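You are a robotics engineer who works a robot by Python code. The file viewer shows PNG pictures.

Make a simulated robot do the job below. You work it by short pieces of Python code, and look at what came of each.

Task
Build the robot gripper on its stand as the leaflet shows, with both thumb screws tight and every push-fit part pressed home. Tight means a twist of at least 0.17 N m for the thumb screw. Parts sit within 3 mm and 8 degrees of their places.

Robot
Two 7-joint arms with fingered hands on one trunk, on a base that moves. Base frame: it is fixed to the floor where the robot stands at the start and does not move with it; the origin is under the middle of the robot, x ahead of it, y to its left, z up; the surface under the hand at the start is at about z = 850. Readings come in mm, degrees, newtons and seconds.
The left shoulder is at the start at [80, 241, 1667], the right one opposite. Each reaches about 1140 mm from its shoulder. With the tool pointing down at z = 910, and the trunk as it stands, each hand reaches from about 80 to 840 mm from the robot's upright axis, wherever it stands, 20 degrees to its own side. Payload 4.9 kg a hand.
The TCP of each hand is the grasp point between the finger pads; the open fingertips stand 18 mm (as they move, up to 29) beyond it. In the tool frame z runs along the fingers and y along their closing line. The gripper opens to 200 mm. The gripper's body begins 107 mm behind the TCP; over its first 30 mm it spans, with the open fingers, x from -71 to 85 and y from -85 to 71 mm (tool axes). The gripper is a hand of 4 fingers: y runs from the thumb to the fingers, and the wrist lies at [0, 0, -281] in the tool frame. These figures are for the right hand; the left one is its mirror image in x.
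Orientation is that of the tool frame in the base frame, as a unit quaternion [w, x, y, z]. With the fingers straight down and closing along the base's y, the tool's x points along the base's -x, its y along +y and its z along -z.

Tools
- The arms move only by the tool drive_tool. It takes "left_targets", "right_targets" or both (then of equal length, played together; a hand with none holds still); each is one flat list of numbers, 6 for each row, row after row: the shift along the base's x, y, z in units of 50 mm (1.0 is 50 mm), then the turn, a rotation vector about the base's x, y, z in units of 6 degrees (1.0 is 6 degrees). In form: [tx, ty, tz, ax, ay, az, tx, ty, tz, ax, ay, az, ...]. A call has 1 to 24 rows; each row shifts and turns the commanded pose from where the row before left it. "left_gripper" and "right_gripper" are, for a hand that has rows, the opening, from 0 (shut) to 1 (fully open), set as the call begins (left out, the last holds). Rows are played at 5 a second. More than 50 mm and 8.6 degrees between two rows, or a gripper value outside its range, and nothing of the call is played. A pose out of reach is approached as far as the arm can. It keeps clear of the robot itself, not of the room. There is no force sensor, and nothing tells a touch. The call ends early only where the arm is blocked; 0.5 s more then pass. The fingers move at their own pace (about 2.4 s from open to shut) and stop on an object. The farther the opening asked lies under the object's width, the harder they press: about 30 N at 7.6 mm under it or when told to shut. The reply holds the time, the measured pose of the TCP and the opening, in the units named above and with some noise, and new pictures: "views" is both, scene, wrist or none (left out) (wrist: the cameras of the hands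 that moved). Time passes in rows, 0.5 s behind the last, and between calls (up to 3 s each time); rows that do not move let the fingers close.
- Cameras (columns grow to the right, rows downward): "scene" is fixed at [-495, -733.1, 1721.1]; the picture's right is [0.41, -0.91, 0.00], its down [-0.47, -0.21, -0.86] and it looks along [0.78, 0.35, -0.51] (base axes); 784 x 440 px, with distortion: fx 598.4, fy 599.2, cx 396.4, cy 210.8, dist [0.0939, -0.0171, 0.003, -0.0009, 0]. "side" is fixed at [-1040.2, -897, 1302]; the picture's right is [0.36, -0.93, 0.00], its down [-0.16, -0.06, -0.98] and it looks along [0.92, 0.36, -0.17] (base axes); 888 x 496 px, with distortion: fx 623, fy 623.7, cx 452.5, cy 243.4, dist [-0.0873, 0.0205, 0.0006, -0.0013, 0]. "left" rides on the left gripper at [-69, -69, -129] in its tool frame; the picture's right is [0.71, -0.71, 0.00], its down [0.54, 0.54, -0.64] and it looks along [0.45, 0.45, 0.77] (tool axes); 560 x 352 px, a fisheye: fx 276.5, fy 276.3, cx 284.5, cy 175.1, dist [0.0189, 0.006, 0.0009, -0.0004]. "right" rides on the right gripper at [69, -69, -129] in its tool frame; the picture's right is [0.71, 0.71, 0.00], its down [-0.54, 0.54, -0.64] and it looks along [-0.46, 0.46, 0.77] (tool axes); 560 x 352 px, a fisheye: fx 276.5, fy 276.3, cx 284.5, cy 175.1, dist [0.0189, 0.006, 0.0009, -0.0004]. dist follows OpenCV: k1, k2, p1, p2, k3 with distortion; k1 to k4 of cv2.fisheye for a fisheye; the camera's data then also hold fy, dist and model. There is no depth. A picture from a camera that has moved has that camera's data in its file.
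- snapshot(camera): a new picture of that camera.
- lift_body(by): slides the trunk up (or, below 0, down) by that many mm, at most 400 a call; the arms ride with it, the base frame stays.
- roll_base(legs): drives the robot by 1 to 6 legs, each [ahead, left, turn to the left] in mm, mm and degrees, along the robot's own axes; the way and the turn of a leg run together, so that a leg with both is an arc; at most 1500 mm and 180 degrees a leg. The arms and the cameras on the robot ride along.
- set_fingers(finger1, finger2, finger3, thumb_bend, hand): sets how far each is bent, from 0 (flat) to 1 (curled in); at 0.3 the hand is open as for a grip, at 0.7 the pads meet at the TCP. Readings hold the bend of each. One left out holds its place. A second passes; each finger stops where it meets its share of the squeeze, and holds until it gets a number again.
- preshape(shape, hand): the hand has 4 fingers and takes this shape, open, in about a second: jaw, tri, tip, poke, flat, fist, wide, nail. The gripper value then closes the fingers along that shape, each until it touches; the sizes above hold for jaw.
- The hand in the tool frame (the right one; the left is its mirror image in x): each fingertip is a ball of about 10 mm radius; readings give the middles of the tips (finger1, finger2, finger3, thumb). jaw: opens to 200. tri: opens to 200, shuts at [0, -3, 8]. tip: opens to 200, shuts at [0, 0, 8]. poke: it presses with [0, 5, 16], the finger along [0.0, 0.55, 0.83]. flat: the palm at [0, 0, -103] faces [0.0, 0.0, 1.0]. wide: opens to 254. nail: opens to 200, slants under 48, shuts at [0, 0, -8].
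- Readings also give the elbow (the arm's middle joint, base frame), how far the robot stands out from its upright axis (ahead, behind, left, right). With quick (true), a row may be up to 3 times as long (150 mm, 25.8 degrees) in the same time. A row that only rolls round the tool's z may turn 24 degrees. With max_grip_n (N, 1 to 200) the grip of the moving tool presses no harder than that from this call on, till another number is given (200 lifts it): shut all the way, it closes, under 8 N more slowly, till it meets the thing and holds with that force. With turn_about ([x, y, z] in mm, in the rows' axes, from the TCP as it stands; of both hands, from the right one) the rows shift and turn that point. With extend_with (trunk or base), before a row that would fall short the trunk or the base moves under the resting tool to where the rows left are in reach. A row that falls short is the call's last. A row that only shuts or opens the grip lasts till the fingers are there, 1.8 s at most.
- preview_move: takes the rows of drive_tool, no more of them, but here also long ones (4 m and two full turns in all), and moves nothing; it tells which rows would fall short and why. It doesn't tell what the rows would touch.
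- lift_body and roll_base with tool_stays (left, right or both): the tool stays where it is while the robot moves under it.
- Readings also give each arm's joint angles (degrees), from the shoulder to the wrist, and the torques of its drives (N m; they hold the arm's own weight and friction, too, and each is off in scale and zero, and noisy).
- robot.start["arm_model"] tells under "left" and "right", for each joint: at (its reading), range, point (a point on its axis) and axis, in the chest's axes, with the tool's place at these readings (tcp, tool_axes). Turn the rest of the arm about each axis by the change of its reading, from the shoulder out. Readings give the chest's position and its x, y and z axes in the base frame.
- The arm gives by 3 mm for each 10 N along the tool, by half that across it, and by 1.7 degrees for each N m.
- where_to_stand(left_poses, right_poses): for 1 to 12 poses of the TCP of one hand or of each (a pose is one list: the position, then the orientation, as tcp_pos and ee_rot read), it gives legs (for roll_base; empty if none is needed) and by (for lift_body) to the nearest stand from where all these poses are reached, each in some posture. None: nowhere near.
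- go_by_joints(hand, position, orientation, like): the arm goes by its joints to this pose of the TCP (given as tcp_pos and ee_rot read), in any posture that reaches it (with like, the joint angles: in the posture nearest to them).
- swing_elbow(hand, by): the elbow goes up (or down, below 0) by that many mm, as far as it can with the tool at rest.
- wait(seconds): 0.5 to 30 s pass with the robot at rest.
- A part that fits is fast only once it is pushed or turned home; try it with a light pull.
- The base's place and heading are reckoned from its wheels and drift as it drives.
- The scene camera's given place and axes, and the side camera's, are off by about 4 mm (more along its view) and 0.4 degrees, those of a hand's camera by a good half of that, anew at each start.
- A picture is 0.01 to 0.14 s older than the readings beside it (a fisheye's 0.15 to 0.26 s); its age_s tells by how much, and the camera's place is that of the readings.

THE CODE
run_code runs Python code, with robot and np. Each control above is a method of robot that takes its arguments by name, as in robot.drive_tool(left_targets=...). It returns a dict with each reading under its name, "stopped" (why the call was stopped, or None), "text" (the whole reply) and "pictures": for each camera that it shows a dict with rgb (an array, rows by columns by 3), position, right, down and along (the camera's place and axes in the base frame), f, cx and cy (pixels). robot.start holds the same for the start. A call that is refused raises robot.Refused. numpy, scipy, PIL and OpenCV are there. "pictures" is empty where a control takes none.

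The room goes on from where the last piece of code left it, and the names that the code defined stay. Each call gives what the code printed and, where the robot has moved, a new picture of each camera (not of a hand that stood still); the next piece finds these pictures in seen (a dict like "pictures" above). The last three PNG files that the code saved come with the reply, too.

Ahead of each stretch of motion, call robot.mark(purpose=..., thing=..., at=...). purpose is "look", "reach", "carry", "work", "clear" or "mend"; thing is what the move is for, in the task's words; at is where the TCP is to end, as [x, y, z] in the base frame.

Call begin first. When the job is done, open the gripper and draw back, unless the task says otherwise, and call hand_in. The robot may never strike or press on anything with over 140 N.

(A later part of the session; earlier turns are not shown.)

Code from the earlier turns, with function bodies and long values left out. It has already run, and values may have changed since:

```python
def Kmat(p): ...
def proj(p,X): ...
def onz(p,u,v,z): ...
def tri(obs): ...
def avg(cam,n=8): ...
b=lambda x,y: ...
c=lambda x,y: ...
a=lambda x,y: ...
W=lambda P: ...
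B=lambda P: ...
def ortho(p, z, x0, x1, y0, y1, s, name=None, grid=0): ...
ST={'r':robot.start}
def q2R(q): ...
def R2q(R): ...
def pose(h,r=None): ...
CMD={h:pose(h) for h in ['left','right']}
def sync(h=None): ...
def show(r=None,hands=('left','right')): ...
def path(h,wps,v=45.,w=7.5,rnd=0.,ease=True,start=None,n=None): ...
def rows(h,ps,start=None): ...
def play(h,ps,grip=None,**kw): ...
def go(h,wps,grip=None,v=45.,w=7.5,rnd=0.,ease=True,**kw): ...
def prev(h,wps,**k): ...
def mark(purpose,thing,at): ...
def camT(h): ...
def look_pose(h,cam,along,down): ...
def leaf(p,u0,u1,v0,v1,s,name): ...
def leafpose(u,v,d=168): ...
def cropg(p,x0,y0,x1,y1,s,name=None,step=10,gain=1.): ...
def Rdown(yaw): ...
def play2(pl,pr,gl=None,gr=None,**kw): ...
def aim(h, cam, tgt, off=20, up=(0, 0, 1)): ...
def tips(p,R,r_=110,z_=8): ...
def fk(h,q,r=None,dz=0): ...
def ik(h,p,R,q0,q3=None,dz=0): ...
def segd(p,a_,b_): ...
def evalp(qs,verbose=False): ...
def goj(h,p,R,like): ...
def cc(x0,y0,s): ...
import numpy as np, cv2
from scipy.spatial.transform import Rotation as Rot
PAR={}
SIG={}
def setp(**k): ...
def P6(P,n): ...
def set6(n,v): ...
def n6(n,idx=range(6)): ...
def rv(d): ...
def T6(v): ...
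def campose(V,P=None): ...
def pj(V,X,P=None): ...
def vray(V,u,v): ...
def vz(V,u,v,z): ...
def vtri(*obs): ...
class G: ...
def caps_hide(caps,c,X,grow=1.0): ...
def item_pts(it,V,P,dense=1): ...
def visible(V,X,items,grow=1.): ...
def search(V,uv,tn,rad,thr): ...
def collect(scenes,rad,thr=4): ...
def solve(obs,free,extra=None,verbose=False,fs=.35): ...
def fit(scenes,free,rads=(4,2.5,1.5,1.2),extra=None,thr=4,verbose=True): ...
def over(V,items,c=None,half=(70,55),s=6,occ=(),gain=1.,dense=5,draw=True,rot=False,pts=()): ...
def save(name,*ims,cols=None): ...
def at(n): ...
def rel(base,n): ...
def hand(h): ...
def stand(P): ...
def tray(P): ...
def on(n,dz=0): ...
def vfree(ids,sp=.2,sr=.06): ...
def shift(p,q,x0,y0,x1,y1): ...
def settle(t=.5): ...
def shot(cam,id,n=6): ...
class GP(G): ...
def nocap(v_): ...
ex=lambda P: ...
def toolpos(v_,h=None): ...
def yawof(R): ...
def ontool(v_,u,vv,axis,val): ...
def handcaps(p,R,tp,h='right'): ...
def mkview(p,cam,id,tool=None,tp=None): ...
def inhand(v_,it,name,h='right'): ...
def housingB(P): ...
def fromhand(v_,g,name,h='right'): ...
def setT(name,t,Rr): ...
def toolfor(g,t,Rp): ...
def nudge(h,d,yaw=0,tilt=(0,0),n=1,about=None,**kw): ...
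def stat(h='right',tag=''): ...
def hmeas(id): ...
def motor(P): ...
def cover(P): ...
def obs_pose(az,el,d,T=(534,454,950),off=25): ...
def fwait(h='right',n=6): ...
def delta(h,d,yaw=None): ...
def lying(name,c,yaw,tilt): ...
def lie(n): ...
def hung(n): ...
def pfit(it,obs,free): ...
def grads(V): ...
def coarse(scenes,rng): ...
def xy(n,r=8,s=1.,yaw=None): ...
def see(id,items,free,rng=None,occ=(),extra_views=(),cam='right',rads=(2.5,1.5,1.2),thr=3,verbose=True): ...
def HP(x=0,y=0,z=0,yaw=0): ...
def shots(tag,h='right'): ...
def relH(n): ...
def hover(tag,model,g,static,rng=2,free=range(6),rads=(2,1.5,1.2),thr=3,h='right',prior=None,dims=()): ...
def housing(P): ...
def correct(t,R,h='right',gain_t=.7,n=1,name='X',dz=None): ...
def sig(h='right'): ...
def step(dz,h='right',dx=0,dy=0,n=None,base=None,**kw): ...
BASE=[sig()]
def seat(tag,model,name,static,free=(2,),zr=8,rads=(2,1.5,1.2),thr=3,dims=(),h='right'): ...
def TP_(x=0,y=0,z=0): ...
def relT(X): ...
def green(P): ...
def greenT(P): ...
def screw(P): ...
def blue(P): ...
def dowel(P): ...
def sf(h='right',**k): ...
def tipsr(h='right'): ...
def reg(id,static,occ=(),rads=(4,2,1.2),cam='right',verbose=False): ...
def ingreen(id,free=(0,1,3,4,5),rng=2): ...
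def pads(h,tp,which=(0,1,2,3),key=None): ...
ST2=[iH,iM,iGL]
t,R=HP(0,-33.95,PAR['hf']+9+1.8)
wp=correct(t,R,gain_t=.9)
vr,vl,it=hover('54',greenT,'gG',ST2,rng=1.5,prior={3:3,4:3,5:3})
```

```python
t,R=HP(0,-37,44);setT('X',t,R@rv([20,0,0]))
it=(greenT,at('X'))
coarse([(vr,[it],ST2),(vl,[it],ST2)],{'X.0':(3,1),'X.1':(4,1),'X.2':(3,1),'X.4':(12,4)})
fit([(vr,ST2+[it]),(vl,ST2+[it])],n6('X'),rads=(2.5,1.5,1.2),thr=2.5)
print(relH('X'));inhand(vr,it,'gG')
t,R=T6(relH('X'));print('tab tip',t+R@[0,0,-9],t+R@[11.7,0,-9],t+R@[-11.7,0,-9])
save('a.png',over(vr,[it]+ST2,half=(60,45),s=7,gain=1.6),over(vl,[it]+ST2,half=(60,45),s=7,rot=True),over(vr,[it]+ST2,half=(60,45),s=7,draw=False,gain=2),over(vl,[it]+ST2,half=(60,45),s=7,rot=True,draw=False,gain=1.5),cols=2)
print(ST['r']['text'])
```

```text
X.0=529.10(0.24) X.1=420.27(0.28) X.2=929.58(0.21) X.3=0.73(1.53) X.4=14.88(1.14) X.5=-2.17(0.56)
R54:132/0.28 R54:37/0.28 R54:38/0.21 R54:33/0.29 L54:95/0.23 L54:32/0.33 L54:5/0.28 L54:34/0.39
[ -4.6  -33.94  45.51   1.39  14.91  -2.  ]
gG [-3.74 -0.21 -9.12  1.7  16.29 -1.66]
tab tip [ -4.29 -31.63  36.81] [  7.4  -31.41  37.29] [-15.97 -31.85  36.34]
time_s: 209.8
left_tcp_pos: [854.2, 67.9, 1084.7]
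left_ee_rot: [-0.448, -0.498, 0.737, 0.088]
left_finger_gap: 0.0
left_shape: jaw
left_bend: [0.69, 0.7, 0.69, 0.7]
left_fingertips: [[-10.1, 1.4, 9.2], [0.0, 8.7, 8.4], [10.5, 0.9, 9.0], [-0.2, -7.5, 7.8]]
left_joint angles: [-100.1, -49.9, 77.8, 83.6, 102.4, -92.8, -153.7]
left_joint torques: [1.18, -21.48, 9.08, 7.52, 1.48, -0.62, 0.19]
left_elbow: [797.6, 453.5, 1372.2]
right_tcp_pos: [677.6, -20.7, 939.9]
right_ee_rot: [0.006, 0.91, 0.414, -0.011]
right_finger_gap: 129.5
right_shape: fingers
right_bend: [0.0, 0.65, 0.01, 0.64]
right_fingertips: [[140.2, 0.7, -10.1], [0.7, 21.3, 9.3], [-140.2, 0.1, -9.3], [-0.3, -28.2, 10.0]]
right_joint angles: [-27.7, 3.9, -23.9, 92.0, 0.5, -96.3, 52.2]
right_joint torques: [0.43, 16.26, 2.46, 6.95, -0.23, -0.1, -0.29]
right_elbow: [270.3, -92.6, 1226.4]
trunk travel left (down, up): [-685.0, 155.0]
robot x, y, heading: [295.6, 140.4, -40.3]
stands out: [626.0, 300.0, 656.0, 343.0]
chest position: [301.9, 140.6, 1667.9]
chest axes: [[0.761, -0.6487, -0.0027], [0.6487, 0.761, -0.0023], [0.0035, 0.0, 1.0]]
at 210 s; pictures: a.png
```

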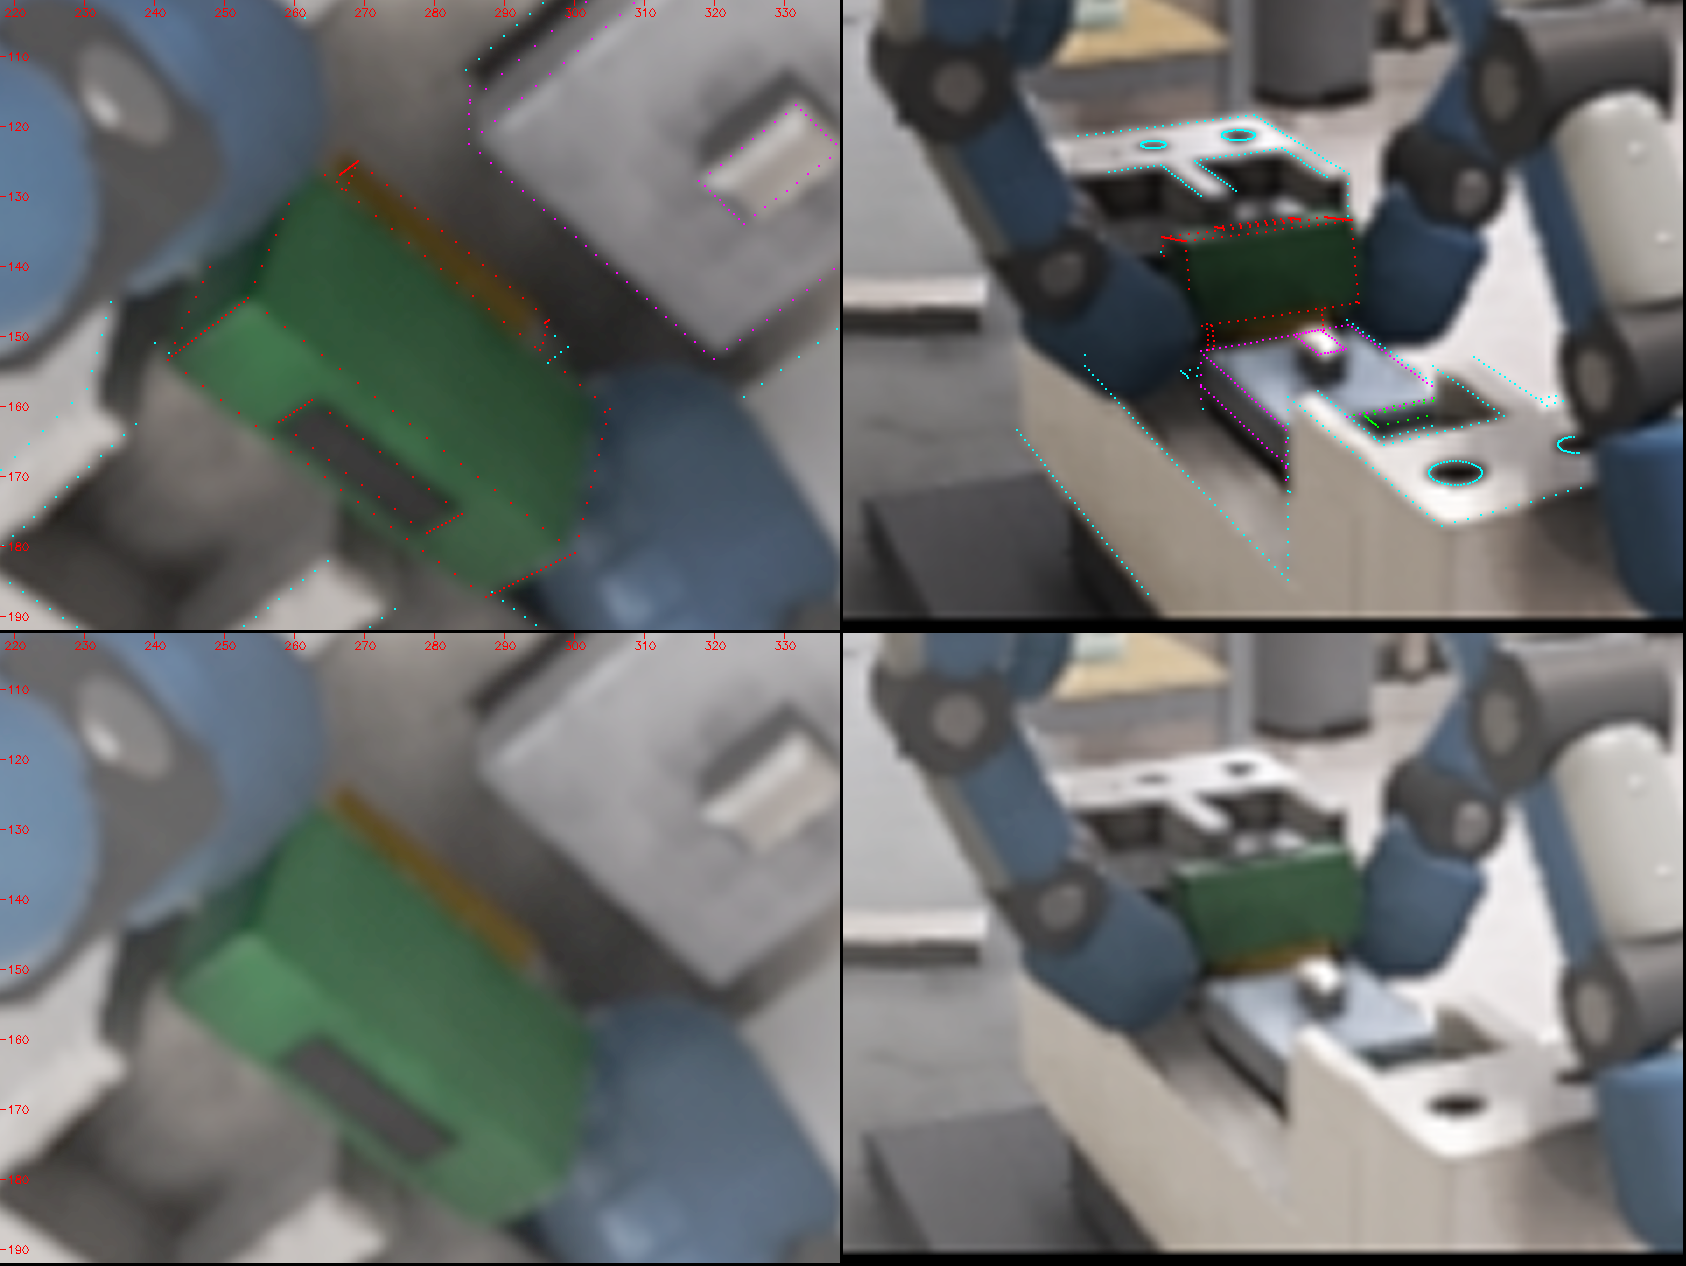

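```python
mark('mend','green board',CMD['right'][0]+[0,0,8])
play('right',[CMD['right']]*2,grip=48/200,max_grip_n=2.5);fwait();tipsr();stat()
vr,vl=shots('55');it=(greenT,at('X'));vf=vfree([vr['id'],vl['id']],1.5,.15)
fit([(vr,ST2,[it]),(vl,ST2,[it])],vf,rads=(3.5,1.5),verbose=False)
coarse([(vr,[it],ST2),(vl,[it],ST2)],{'X.0':(4,1),'X.1':(3,1),'X.2':(2,1),'X.4':(8,4)})
fit([(vr,ST2+[it]),(vl,ST2+[it])],vf+n6('X'),rads=(2.5,1.5,1.2),thr=2.5)
print(relH('X'))
t,R=T6(relH('X'));print('tab tip',t+R@[0,0,-9],t+R@[11.7,0,-9],t+R@[-11.7,0,-9])
save('a.png',over(vr,[it]+ST2,half=(60,45),s=7,gain=1.6),over(vl,[it]+ST2,half=(60,45),s=7,rot=True),over(vr,[it]+ST2,half=(60,45),s=7,draw=False,gain=2),over(vl,[it]+ST2,half=(60,45),s=7,rot=True,draw=False,gain=1.5),cols=2)
```

```text
[[145.5, 0.0, -13.4], [0.1, 34.5, 8.7], [-146.0, -0.6, -13.4], [0.6, -34.2, 9.1]] [0.0, 0.6, 0.0, 0.61] 47.9
 t 211.8 cmd [532.9  419.88 938.45] err [-0.59 -0.11  0.95] rot [-0.2 -0.2 -0. ] gap 47.9 tq [ 0.66 17.68  2.44  7.73 -0.32 -0.21 -0.26]
v_R55.0=-0.58(0.21) v_R55.1=-1.16(0.28) v_R55.2=0.29(0.16) v_R55.3=0.13(0.09) v_R55.4=-0.10(0.08) v_R55.5=-0.04(0.06) v_L55.0=1.12(0.69) v_L55.1=0.23(0.61) v_L55.2=-0.44(0.70) v_L55.3=-0.16(0.08) v_L55.4=0.04(0.13) v_L55.5=0.00(0.09) X.0=529.33(0.17) X.1=420.13(0.25) X.2=929.09(0.23) X.3=0.08(1.33) X.4=18.18(1.08) X.5=-0.68(0.52)
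R55:141/0.33 R55:36/0.41 R55:38/0.24 R55:41/0.29 L55:111/0.20 L55:32/0.37 L55:4/0.21 L55:40/0.27
[ -4.36 -34.08  45.02   0.74  18.19  -0.47]
tab tip [ -4.29 -31.27  36.47] [  7.41 -31.14  36.61] [-15.98 -31.39  36.33]
at 212 s; pictures: scene, right, side, a.png
```

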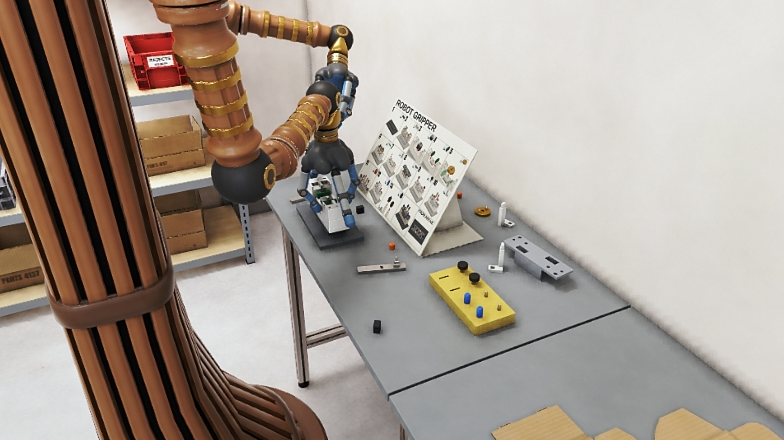

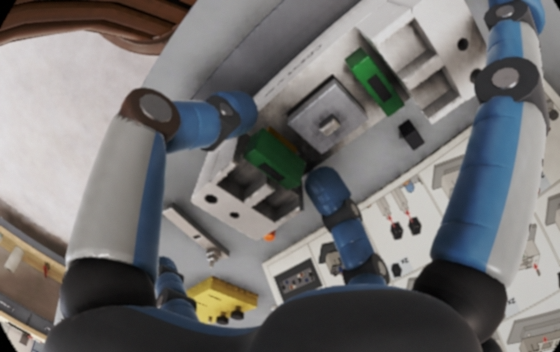

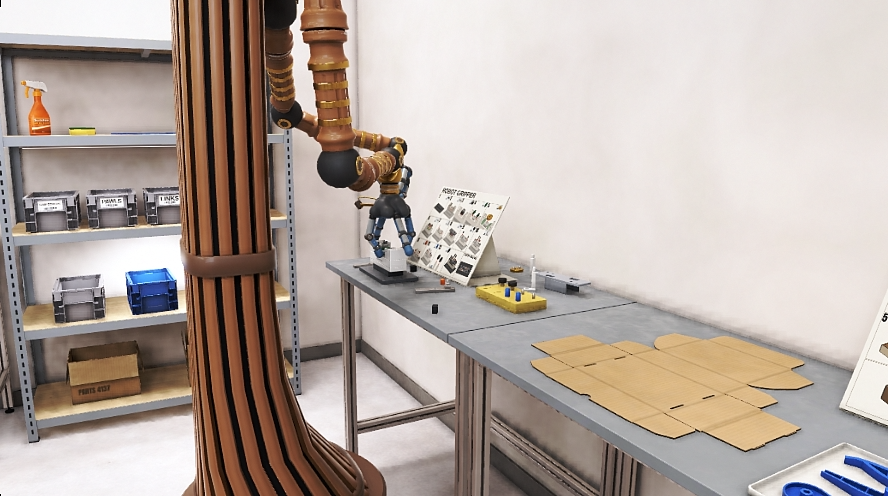

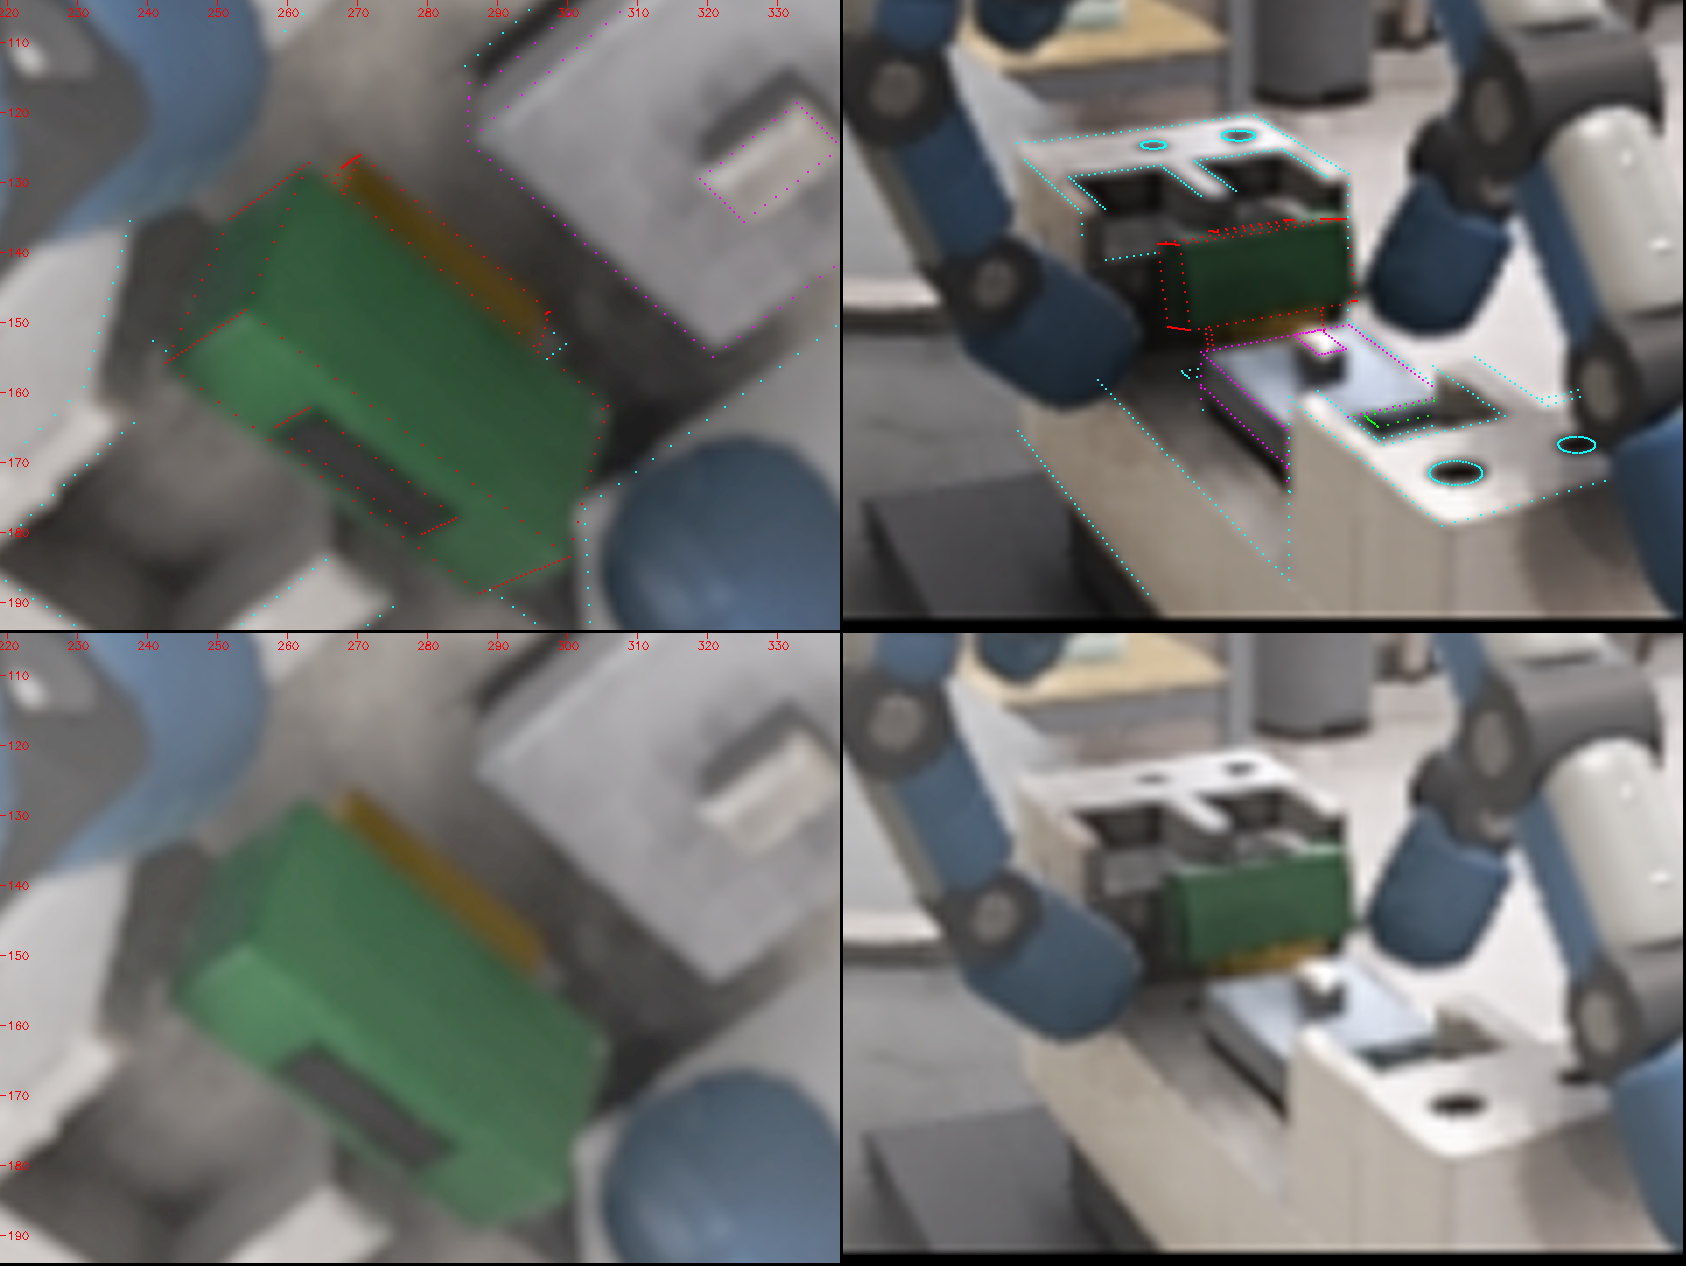

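```python
p,Rt=toolpos(vr);print(p,yawof(Rt),np.degrees(Rot.from_matrix(Rt@Rdown(yawof(Rt)).T).as_rotvec()))
tgt=np.array([529.0,419.6,948.3]);d=tgt-p;print(d)
mark('mend','green board',tgt)
play('right',path('right',[(CMD['right'][0]+d,Rdown(-.6))],n=2,ease=False))
play('right',[CMD['right']]*2,grip=0,max_grip_n=2.5);fwait();tipsr();stat()
def boardfit(tag,rng={'X.0':(3,1),'X.1':(3,1),'X.2':(2,1),'X.4':(12,4)},fh=False):
    global vr,vl,it
    vr,vl=shots(tag);it=(greenT,at('X'));vf=vfree([vr['id'],vl['id']],1.5,.15)
    if fh: fromhand(vr,'gG','X')
    fit([(vr,ST2,[it]),(vl,ST2,[it])],vf,rads=(3.5,1.5),verbose=False)
    if fh: fromhand(vr,'gG','X')
    coarse([(vr,[it],ST2),(vl,[it],ST2)],rng)
    fit([(vr,ST2+[it]),(vl,ST2+[it])],vf+n6('X'),rads=(2.5,1.5,1.2),thr=2.5,verbose=False)
    print('rel',relH('X'));inhand(vr,it,'gG');p,Rt=toolpos(vr);print('tool',p,'-cmd',p-CMD['right'][0])
    t,R=T6(relH('X'));print('tab tip',t+R@[0,0,-9],t+R@[11.7,0,-9],t+R@[-11.7,0,-9])
    save('a.png',over(vr,[it]+ST2,half=(60,45),s=7,gain=1.6),over(vl,[it]+ST2,half=(60,45),s=7,rot=True),over(vr,[it]+ST2,half=(60,45),s=7,draw=False,gain=2),over(vl,[it]+ST2,half=(60,45),s=7,rot=True,draw=False,gain=1.5),cols=2)
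boardfit('56')
```

```text
[532.16 420.6  937.64] -1.0002382577971805 [-1.38 -0.11 -0.  ]
[-3.16 -1.   10.66]
[[134.7, 0.1, -5.4], [0.3, 27.3, 8.1], [-135.6, 0.3, -4.4], [0.0, -23.3, 10.1]] [0.12, 0.63, 0.12, 0.65] 30.8
 t 215.0 cmd [529.74 418.88 949.11] err [-1.05  0.07 -0.31] rot [-0.3 -0.   0.1] gap 30.8 tq [ 0.79 17.01  2.42  7.51 -0.35 -0.19 -0.21]
rel [ -1.91 -34.54  43.74   6.87  28.     0.47]
gG [  2.54   0.38 -19.55   6.7   28.23   0.4 ]
tool [529.23 419.35 947.35] -cmd [-0.51  0.47 -1.76]
tab tip [ -1.98 -30.32  35.79] [  9.64 -29.06  36.35] [-13.6  -31.58  35.22]
at 215 s; pictures: scene, right, side, a.png
```

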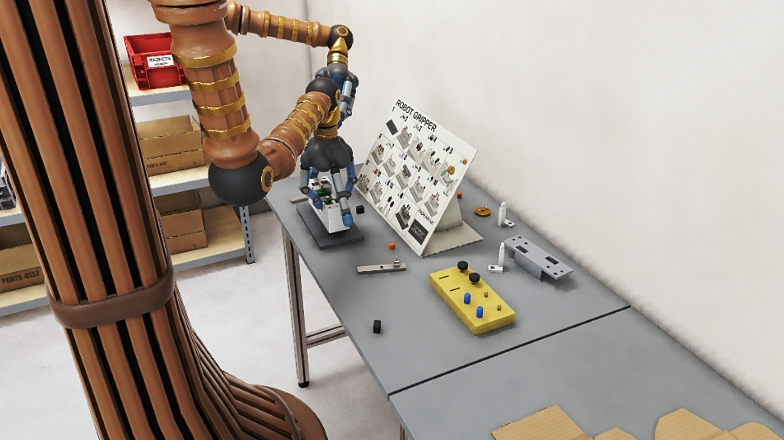

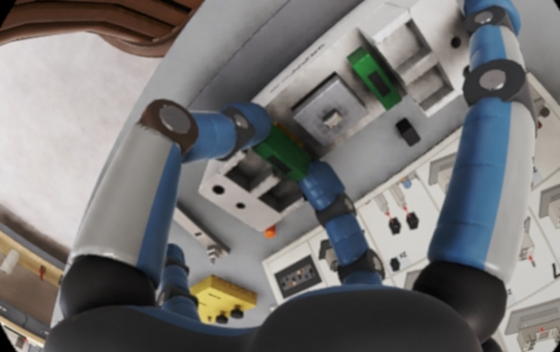

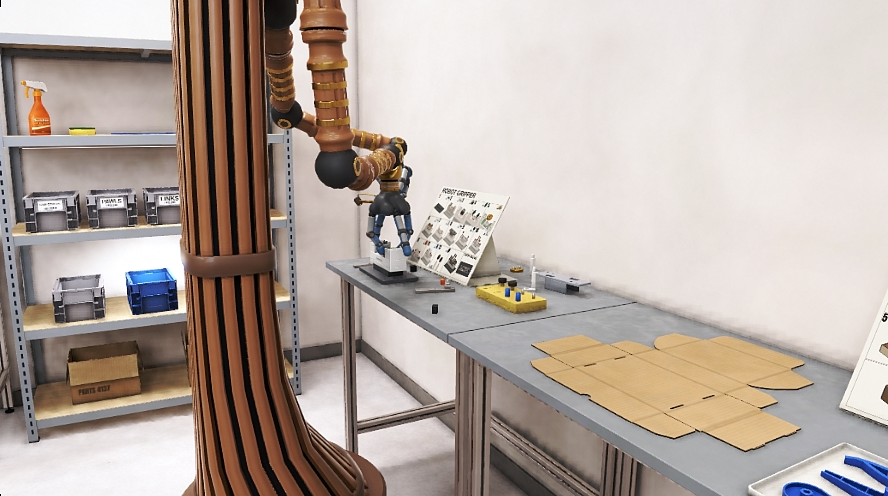

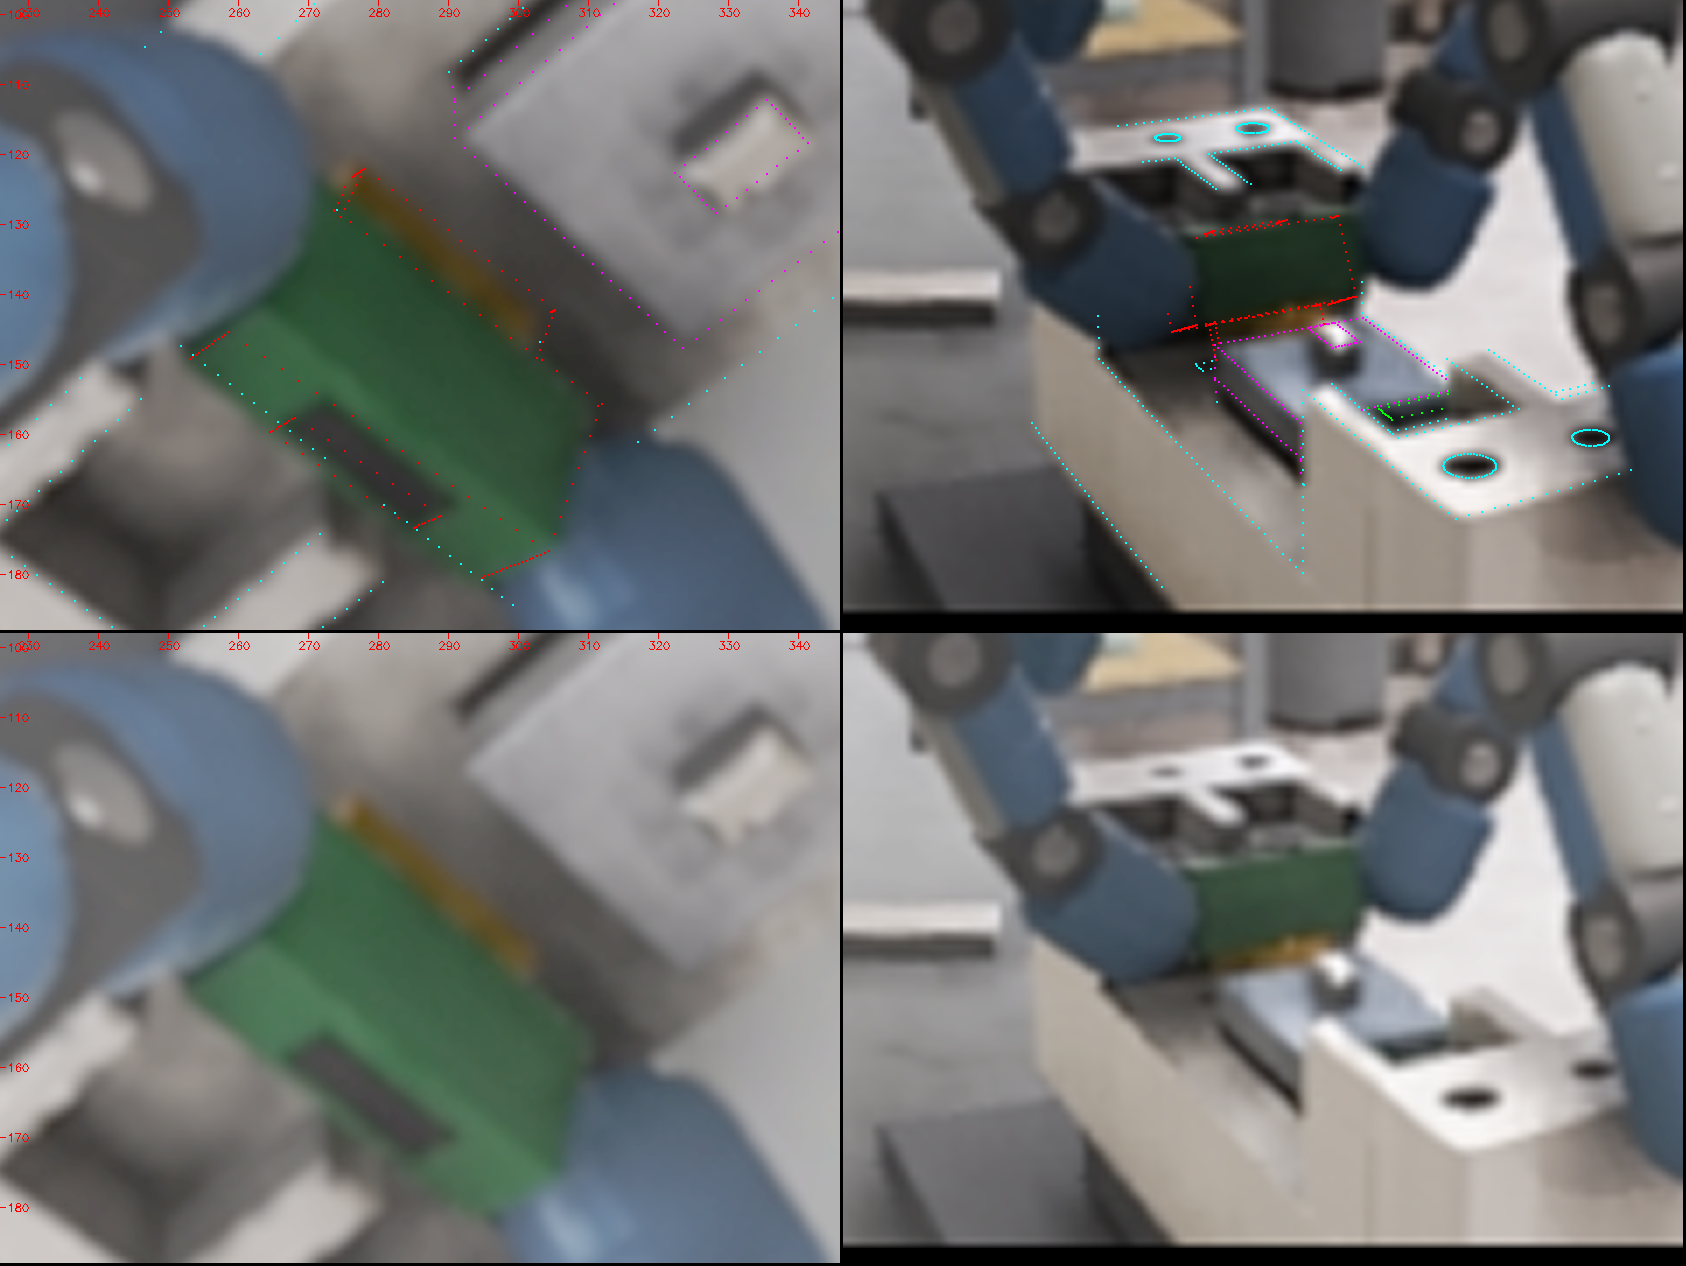

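```python
def refit(x0,prior=None,rads=(2,1.5,1.2),thr=2):
    t,R=T6(np.array(x0,float));a_,b_=HP();setT('X',a_+b_@t,b_@R)
    for i,s in (prior or {}).items(): SIG['X.%d'%i]=(PAR['X.%d'%i],s)
    fit([(vr,ST2+[it]),(vl,ST2+[it])],n6('X'),rads=rads,thr=thr,verbose=True)
    for n in n6('X'): SIG.pop(n,None)
    print('rel',relH('X'));inhand(vr,it,'gG')
    t,R=T6(relH('X'));print('tab tip',t+R@[0,0,-9],t+R@[11.7,0,-9],t+R@[-11.7,0,-9])
    save('a.png',over(vr,[it]+ST2,half=(60,45),s=7,gain=1.6),over(vl,[it]+ST2,half=(60,45),s=7,rot=True),over(vr,[it]+ST2,half=(60,45),s=7,draw=False,gain=2),over(vl,[it]+ST2,half=(60,45),s=7,rot=True,draw=False,gain=1.5),cols=2)
refit([-3,-34.1,45.2,1,17,0],prior={3:3,4:3,5:2})
```

```text
X.0=531.13(0.19) X.1=419.91(0.33) X.2=929.28(0.23) X.3=0.79(1.51) X.4=17.57(1.33) X.5=-1.25(0.65)
R56:131/0.27 R56:36/0.49 R56:33/0.20 R56:32/0.31 L56:105/0.21 L56:32/0.34 L56:6/0.34 L56:31/0.45
rel [ -2.56 -34.27  45.21   1.44  17.59  -1.05]
gG [  1.89   0.65 -18.07   1.27  17.81  -1.1 ]
tab tip [ -2.4  -31.55  36.63] [  9.3  -31.3   36.93] [-14.09 -31.8   36.33]
at 215 s; pictures: a.png
```

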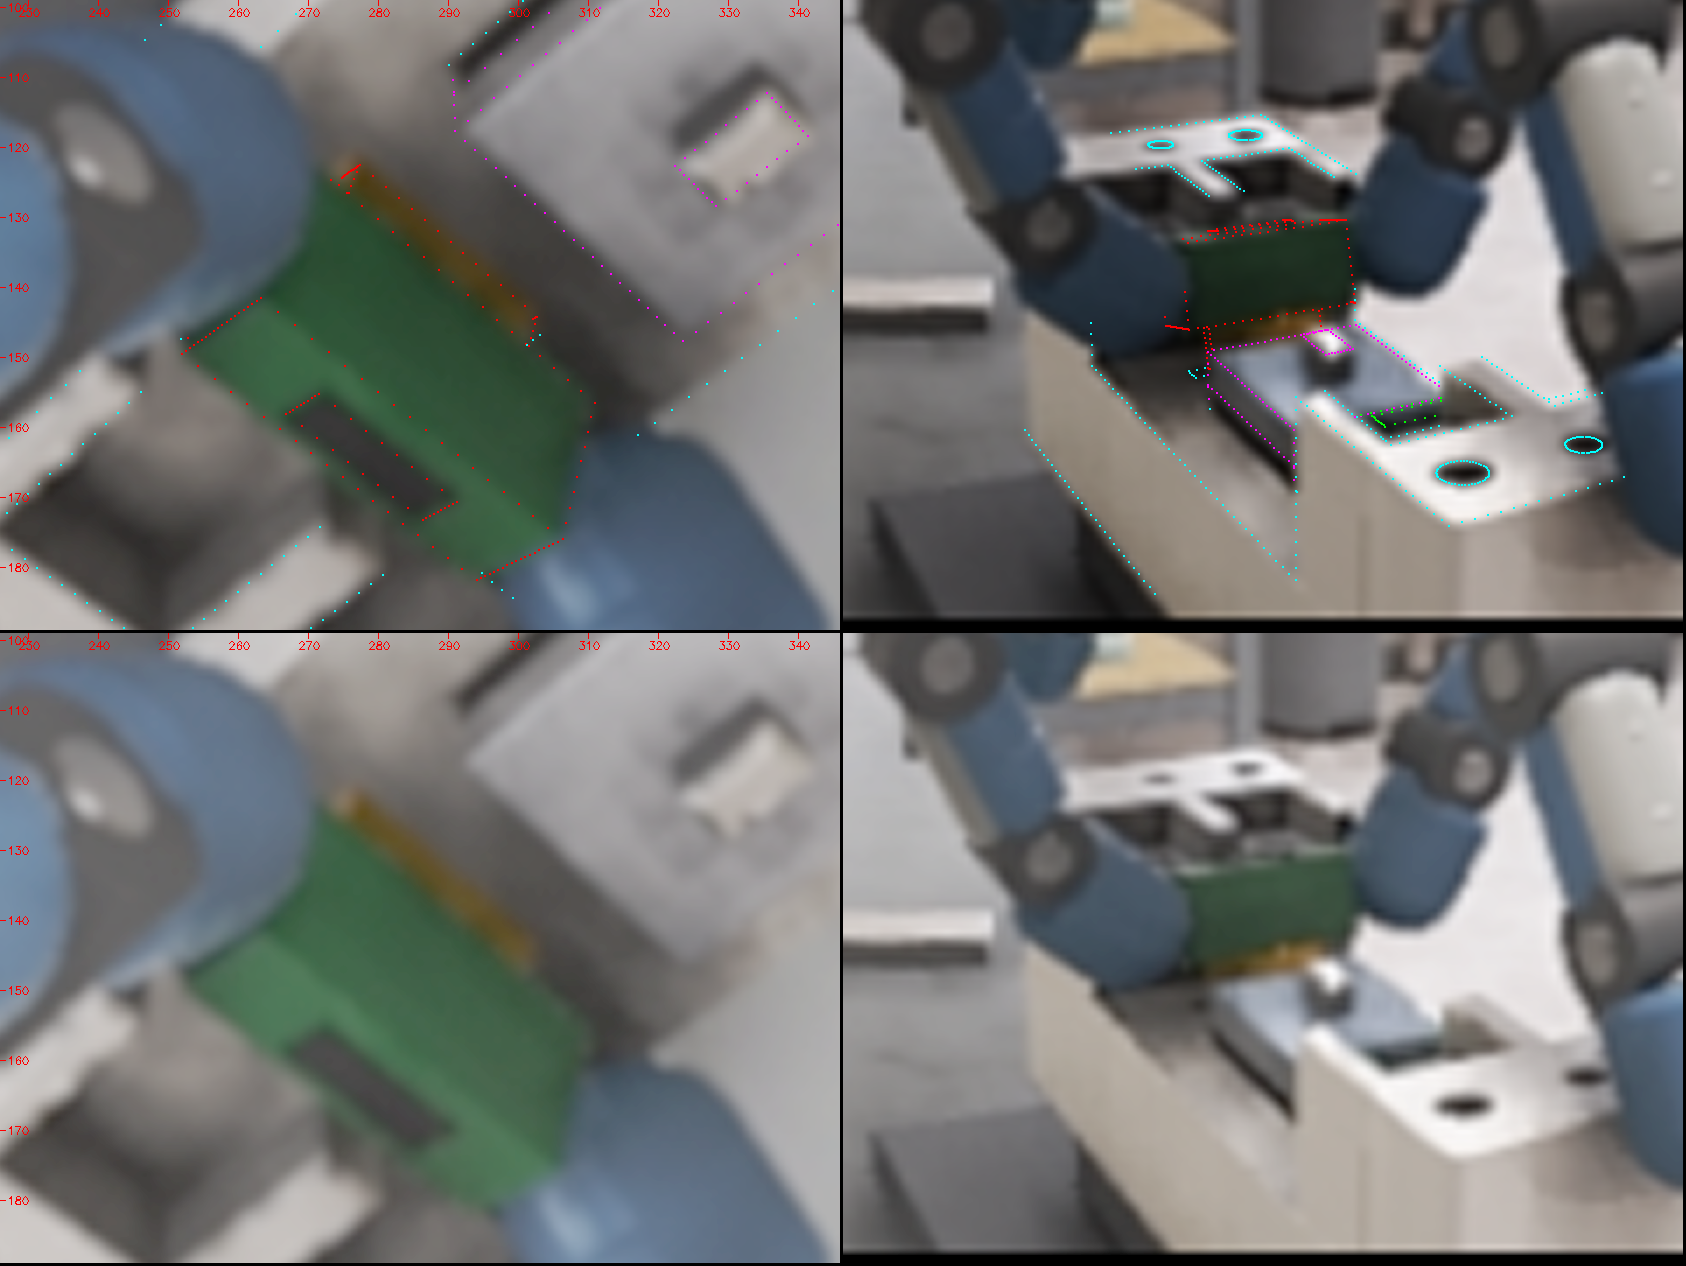

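```python
BASE[0]=sig()
p,R=CMD['right']
play('right',[(p+[1.8,.5,0],R),(p+[2.4,1.5,-1.],R),(p+[2.4,3.5,-1.8],R),(p+[2.4,5.6,-2.],R)]);settle();tipsr();stat()
boardfit('57',{'X.0':(2,1),'X.1':(3,1),'X.2':(2,1),'X.4':(16,4)},fh=True)
```

```text
[[134.9, 0.8, -4.2], [0.3, 27.3, 8.1], [-135.6, 0.3, -4.4], [0.0, -23.3, 10.1]] [0.13, 0.63, 0.12, 0.65] 30.4
 t 216.6 cmd [532.14 424.48 947.11] err [-0.46  1.02  1.59] rot [-0.4 -0.1  0.1] gap 30.4 tq [ 0.56 16.37  2.51  7.02 -0.25  0.01 -0.27]
rel [ -1.03 -31.73  46.18   0.18   5.27  -0.91]
gG [  0.93  -2.1  -15.98  -0.06   5.57  -0.83]
tool [531.74 424.63 946.23] -cmd [-0.4   0.15 -0.89]
tab tip [ -0.89 -30.9   37.22] [ 10.81 -30.88  37.41] [-12.59 -30.93  37.03]
at 217 s; pictures: scene, right, side, a.png
```

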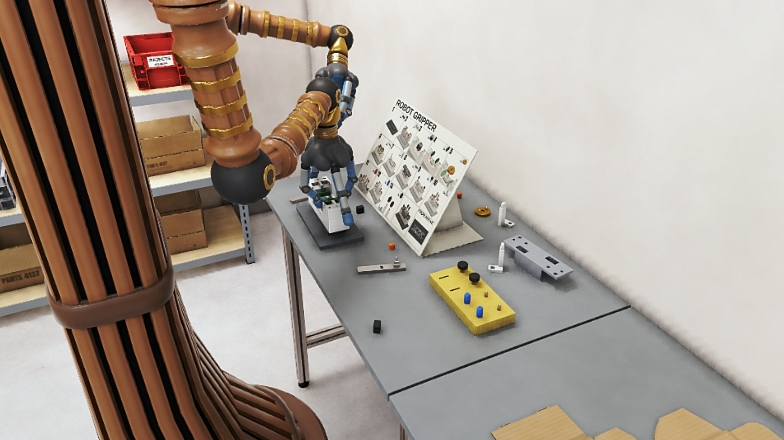

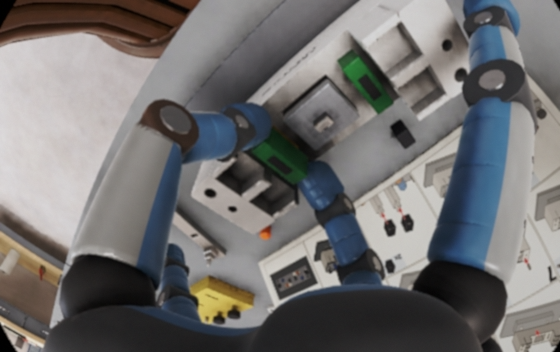

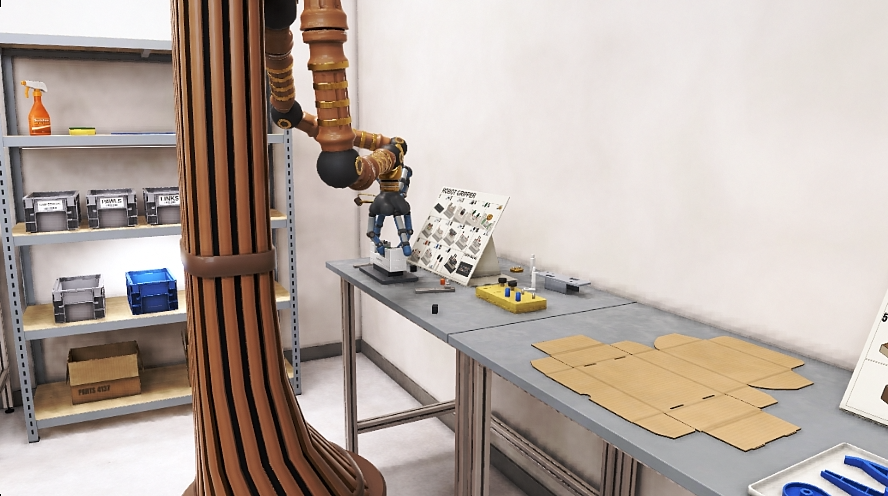

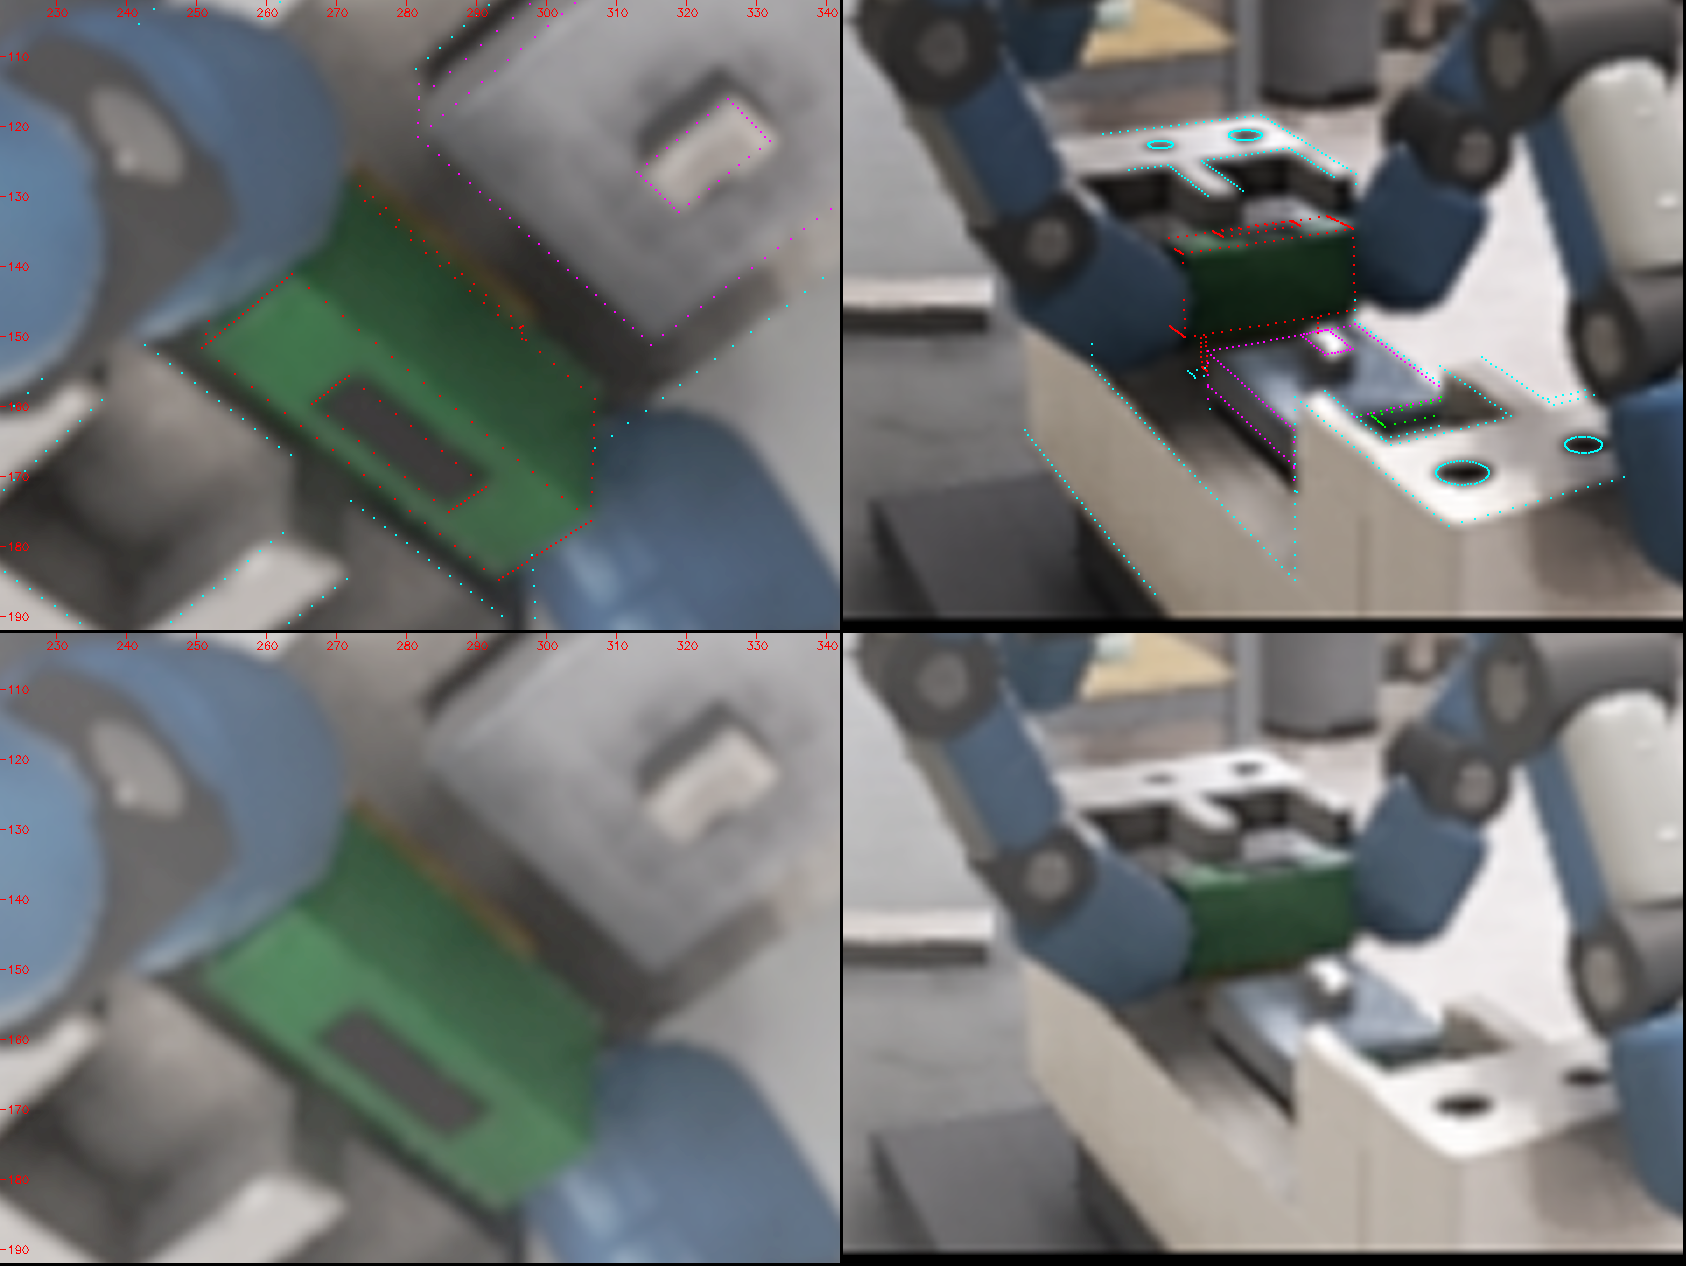

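```python
setp(gth=10.)
p,R=CMD['right']
play('right',[(p+[0,1.4,0],R),(p+[0,1.4,2.],R),(p+[0.2,0.8,4.],R),(p+[.8,-1.9,4.2],R)]);settle();tipsr();stat()
set6('gG',[1,-2.4,-15.9,0,1,-.8])
boardfit('58',{'X.0':(1,.5),'X.1':(2,.5),'X.2':(1,.5),'X.4':(4,2)},fh=True)
```

```text
[[134.9, 0.8, -4.2], [0.3, 27.3, 8.1], [-135.6, 0.3, -4.4], [0.0, -23.3, 10.1]] [0.13, 0.63, 0.12, 0.65] 30.3
 t 218.4 cmd [532.94 422.58 951.31] err [-1.08  0.07 -0.41] rot [-0.5 -0.   0.1] gap 30.3 tq [ 0.67 17.39  2.39  7.84 -0.28 -0.2  -0.3 ]
rel [ -0.95 -33.25  49.76  -0.09   5.38  -1.71]
gG [  0.83  -1.5  -16.13  -0.27   5.71  -1.72]
tool [531.94 422.52 949.95] -cmd [-1.   -0.07 -1.36]
tab tip [ -0.68 -32.41  40.8 ] [ 11.01 -32.44  41.15] [-12.37 -32.38  40.46]
at 218 s; pictures: scene, right, side, a.png
```

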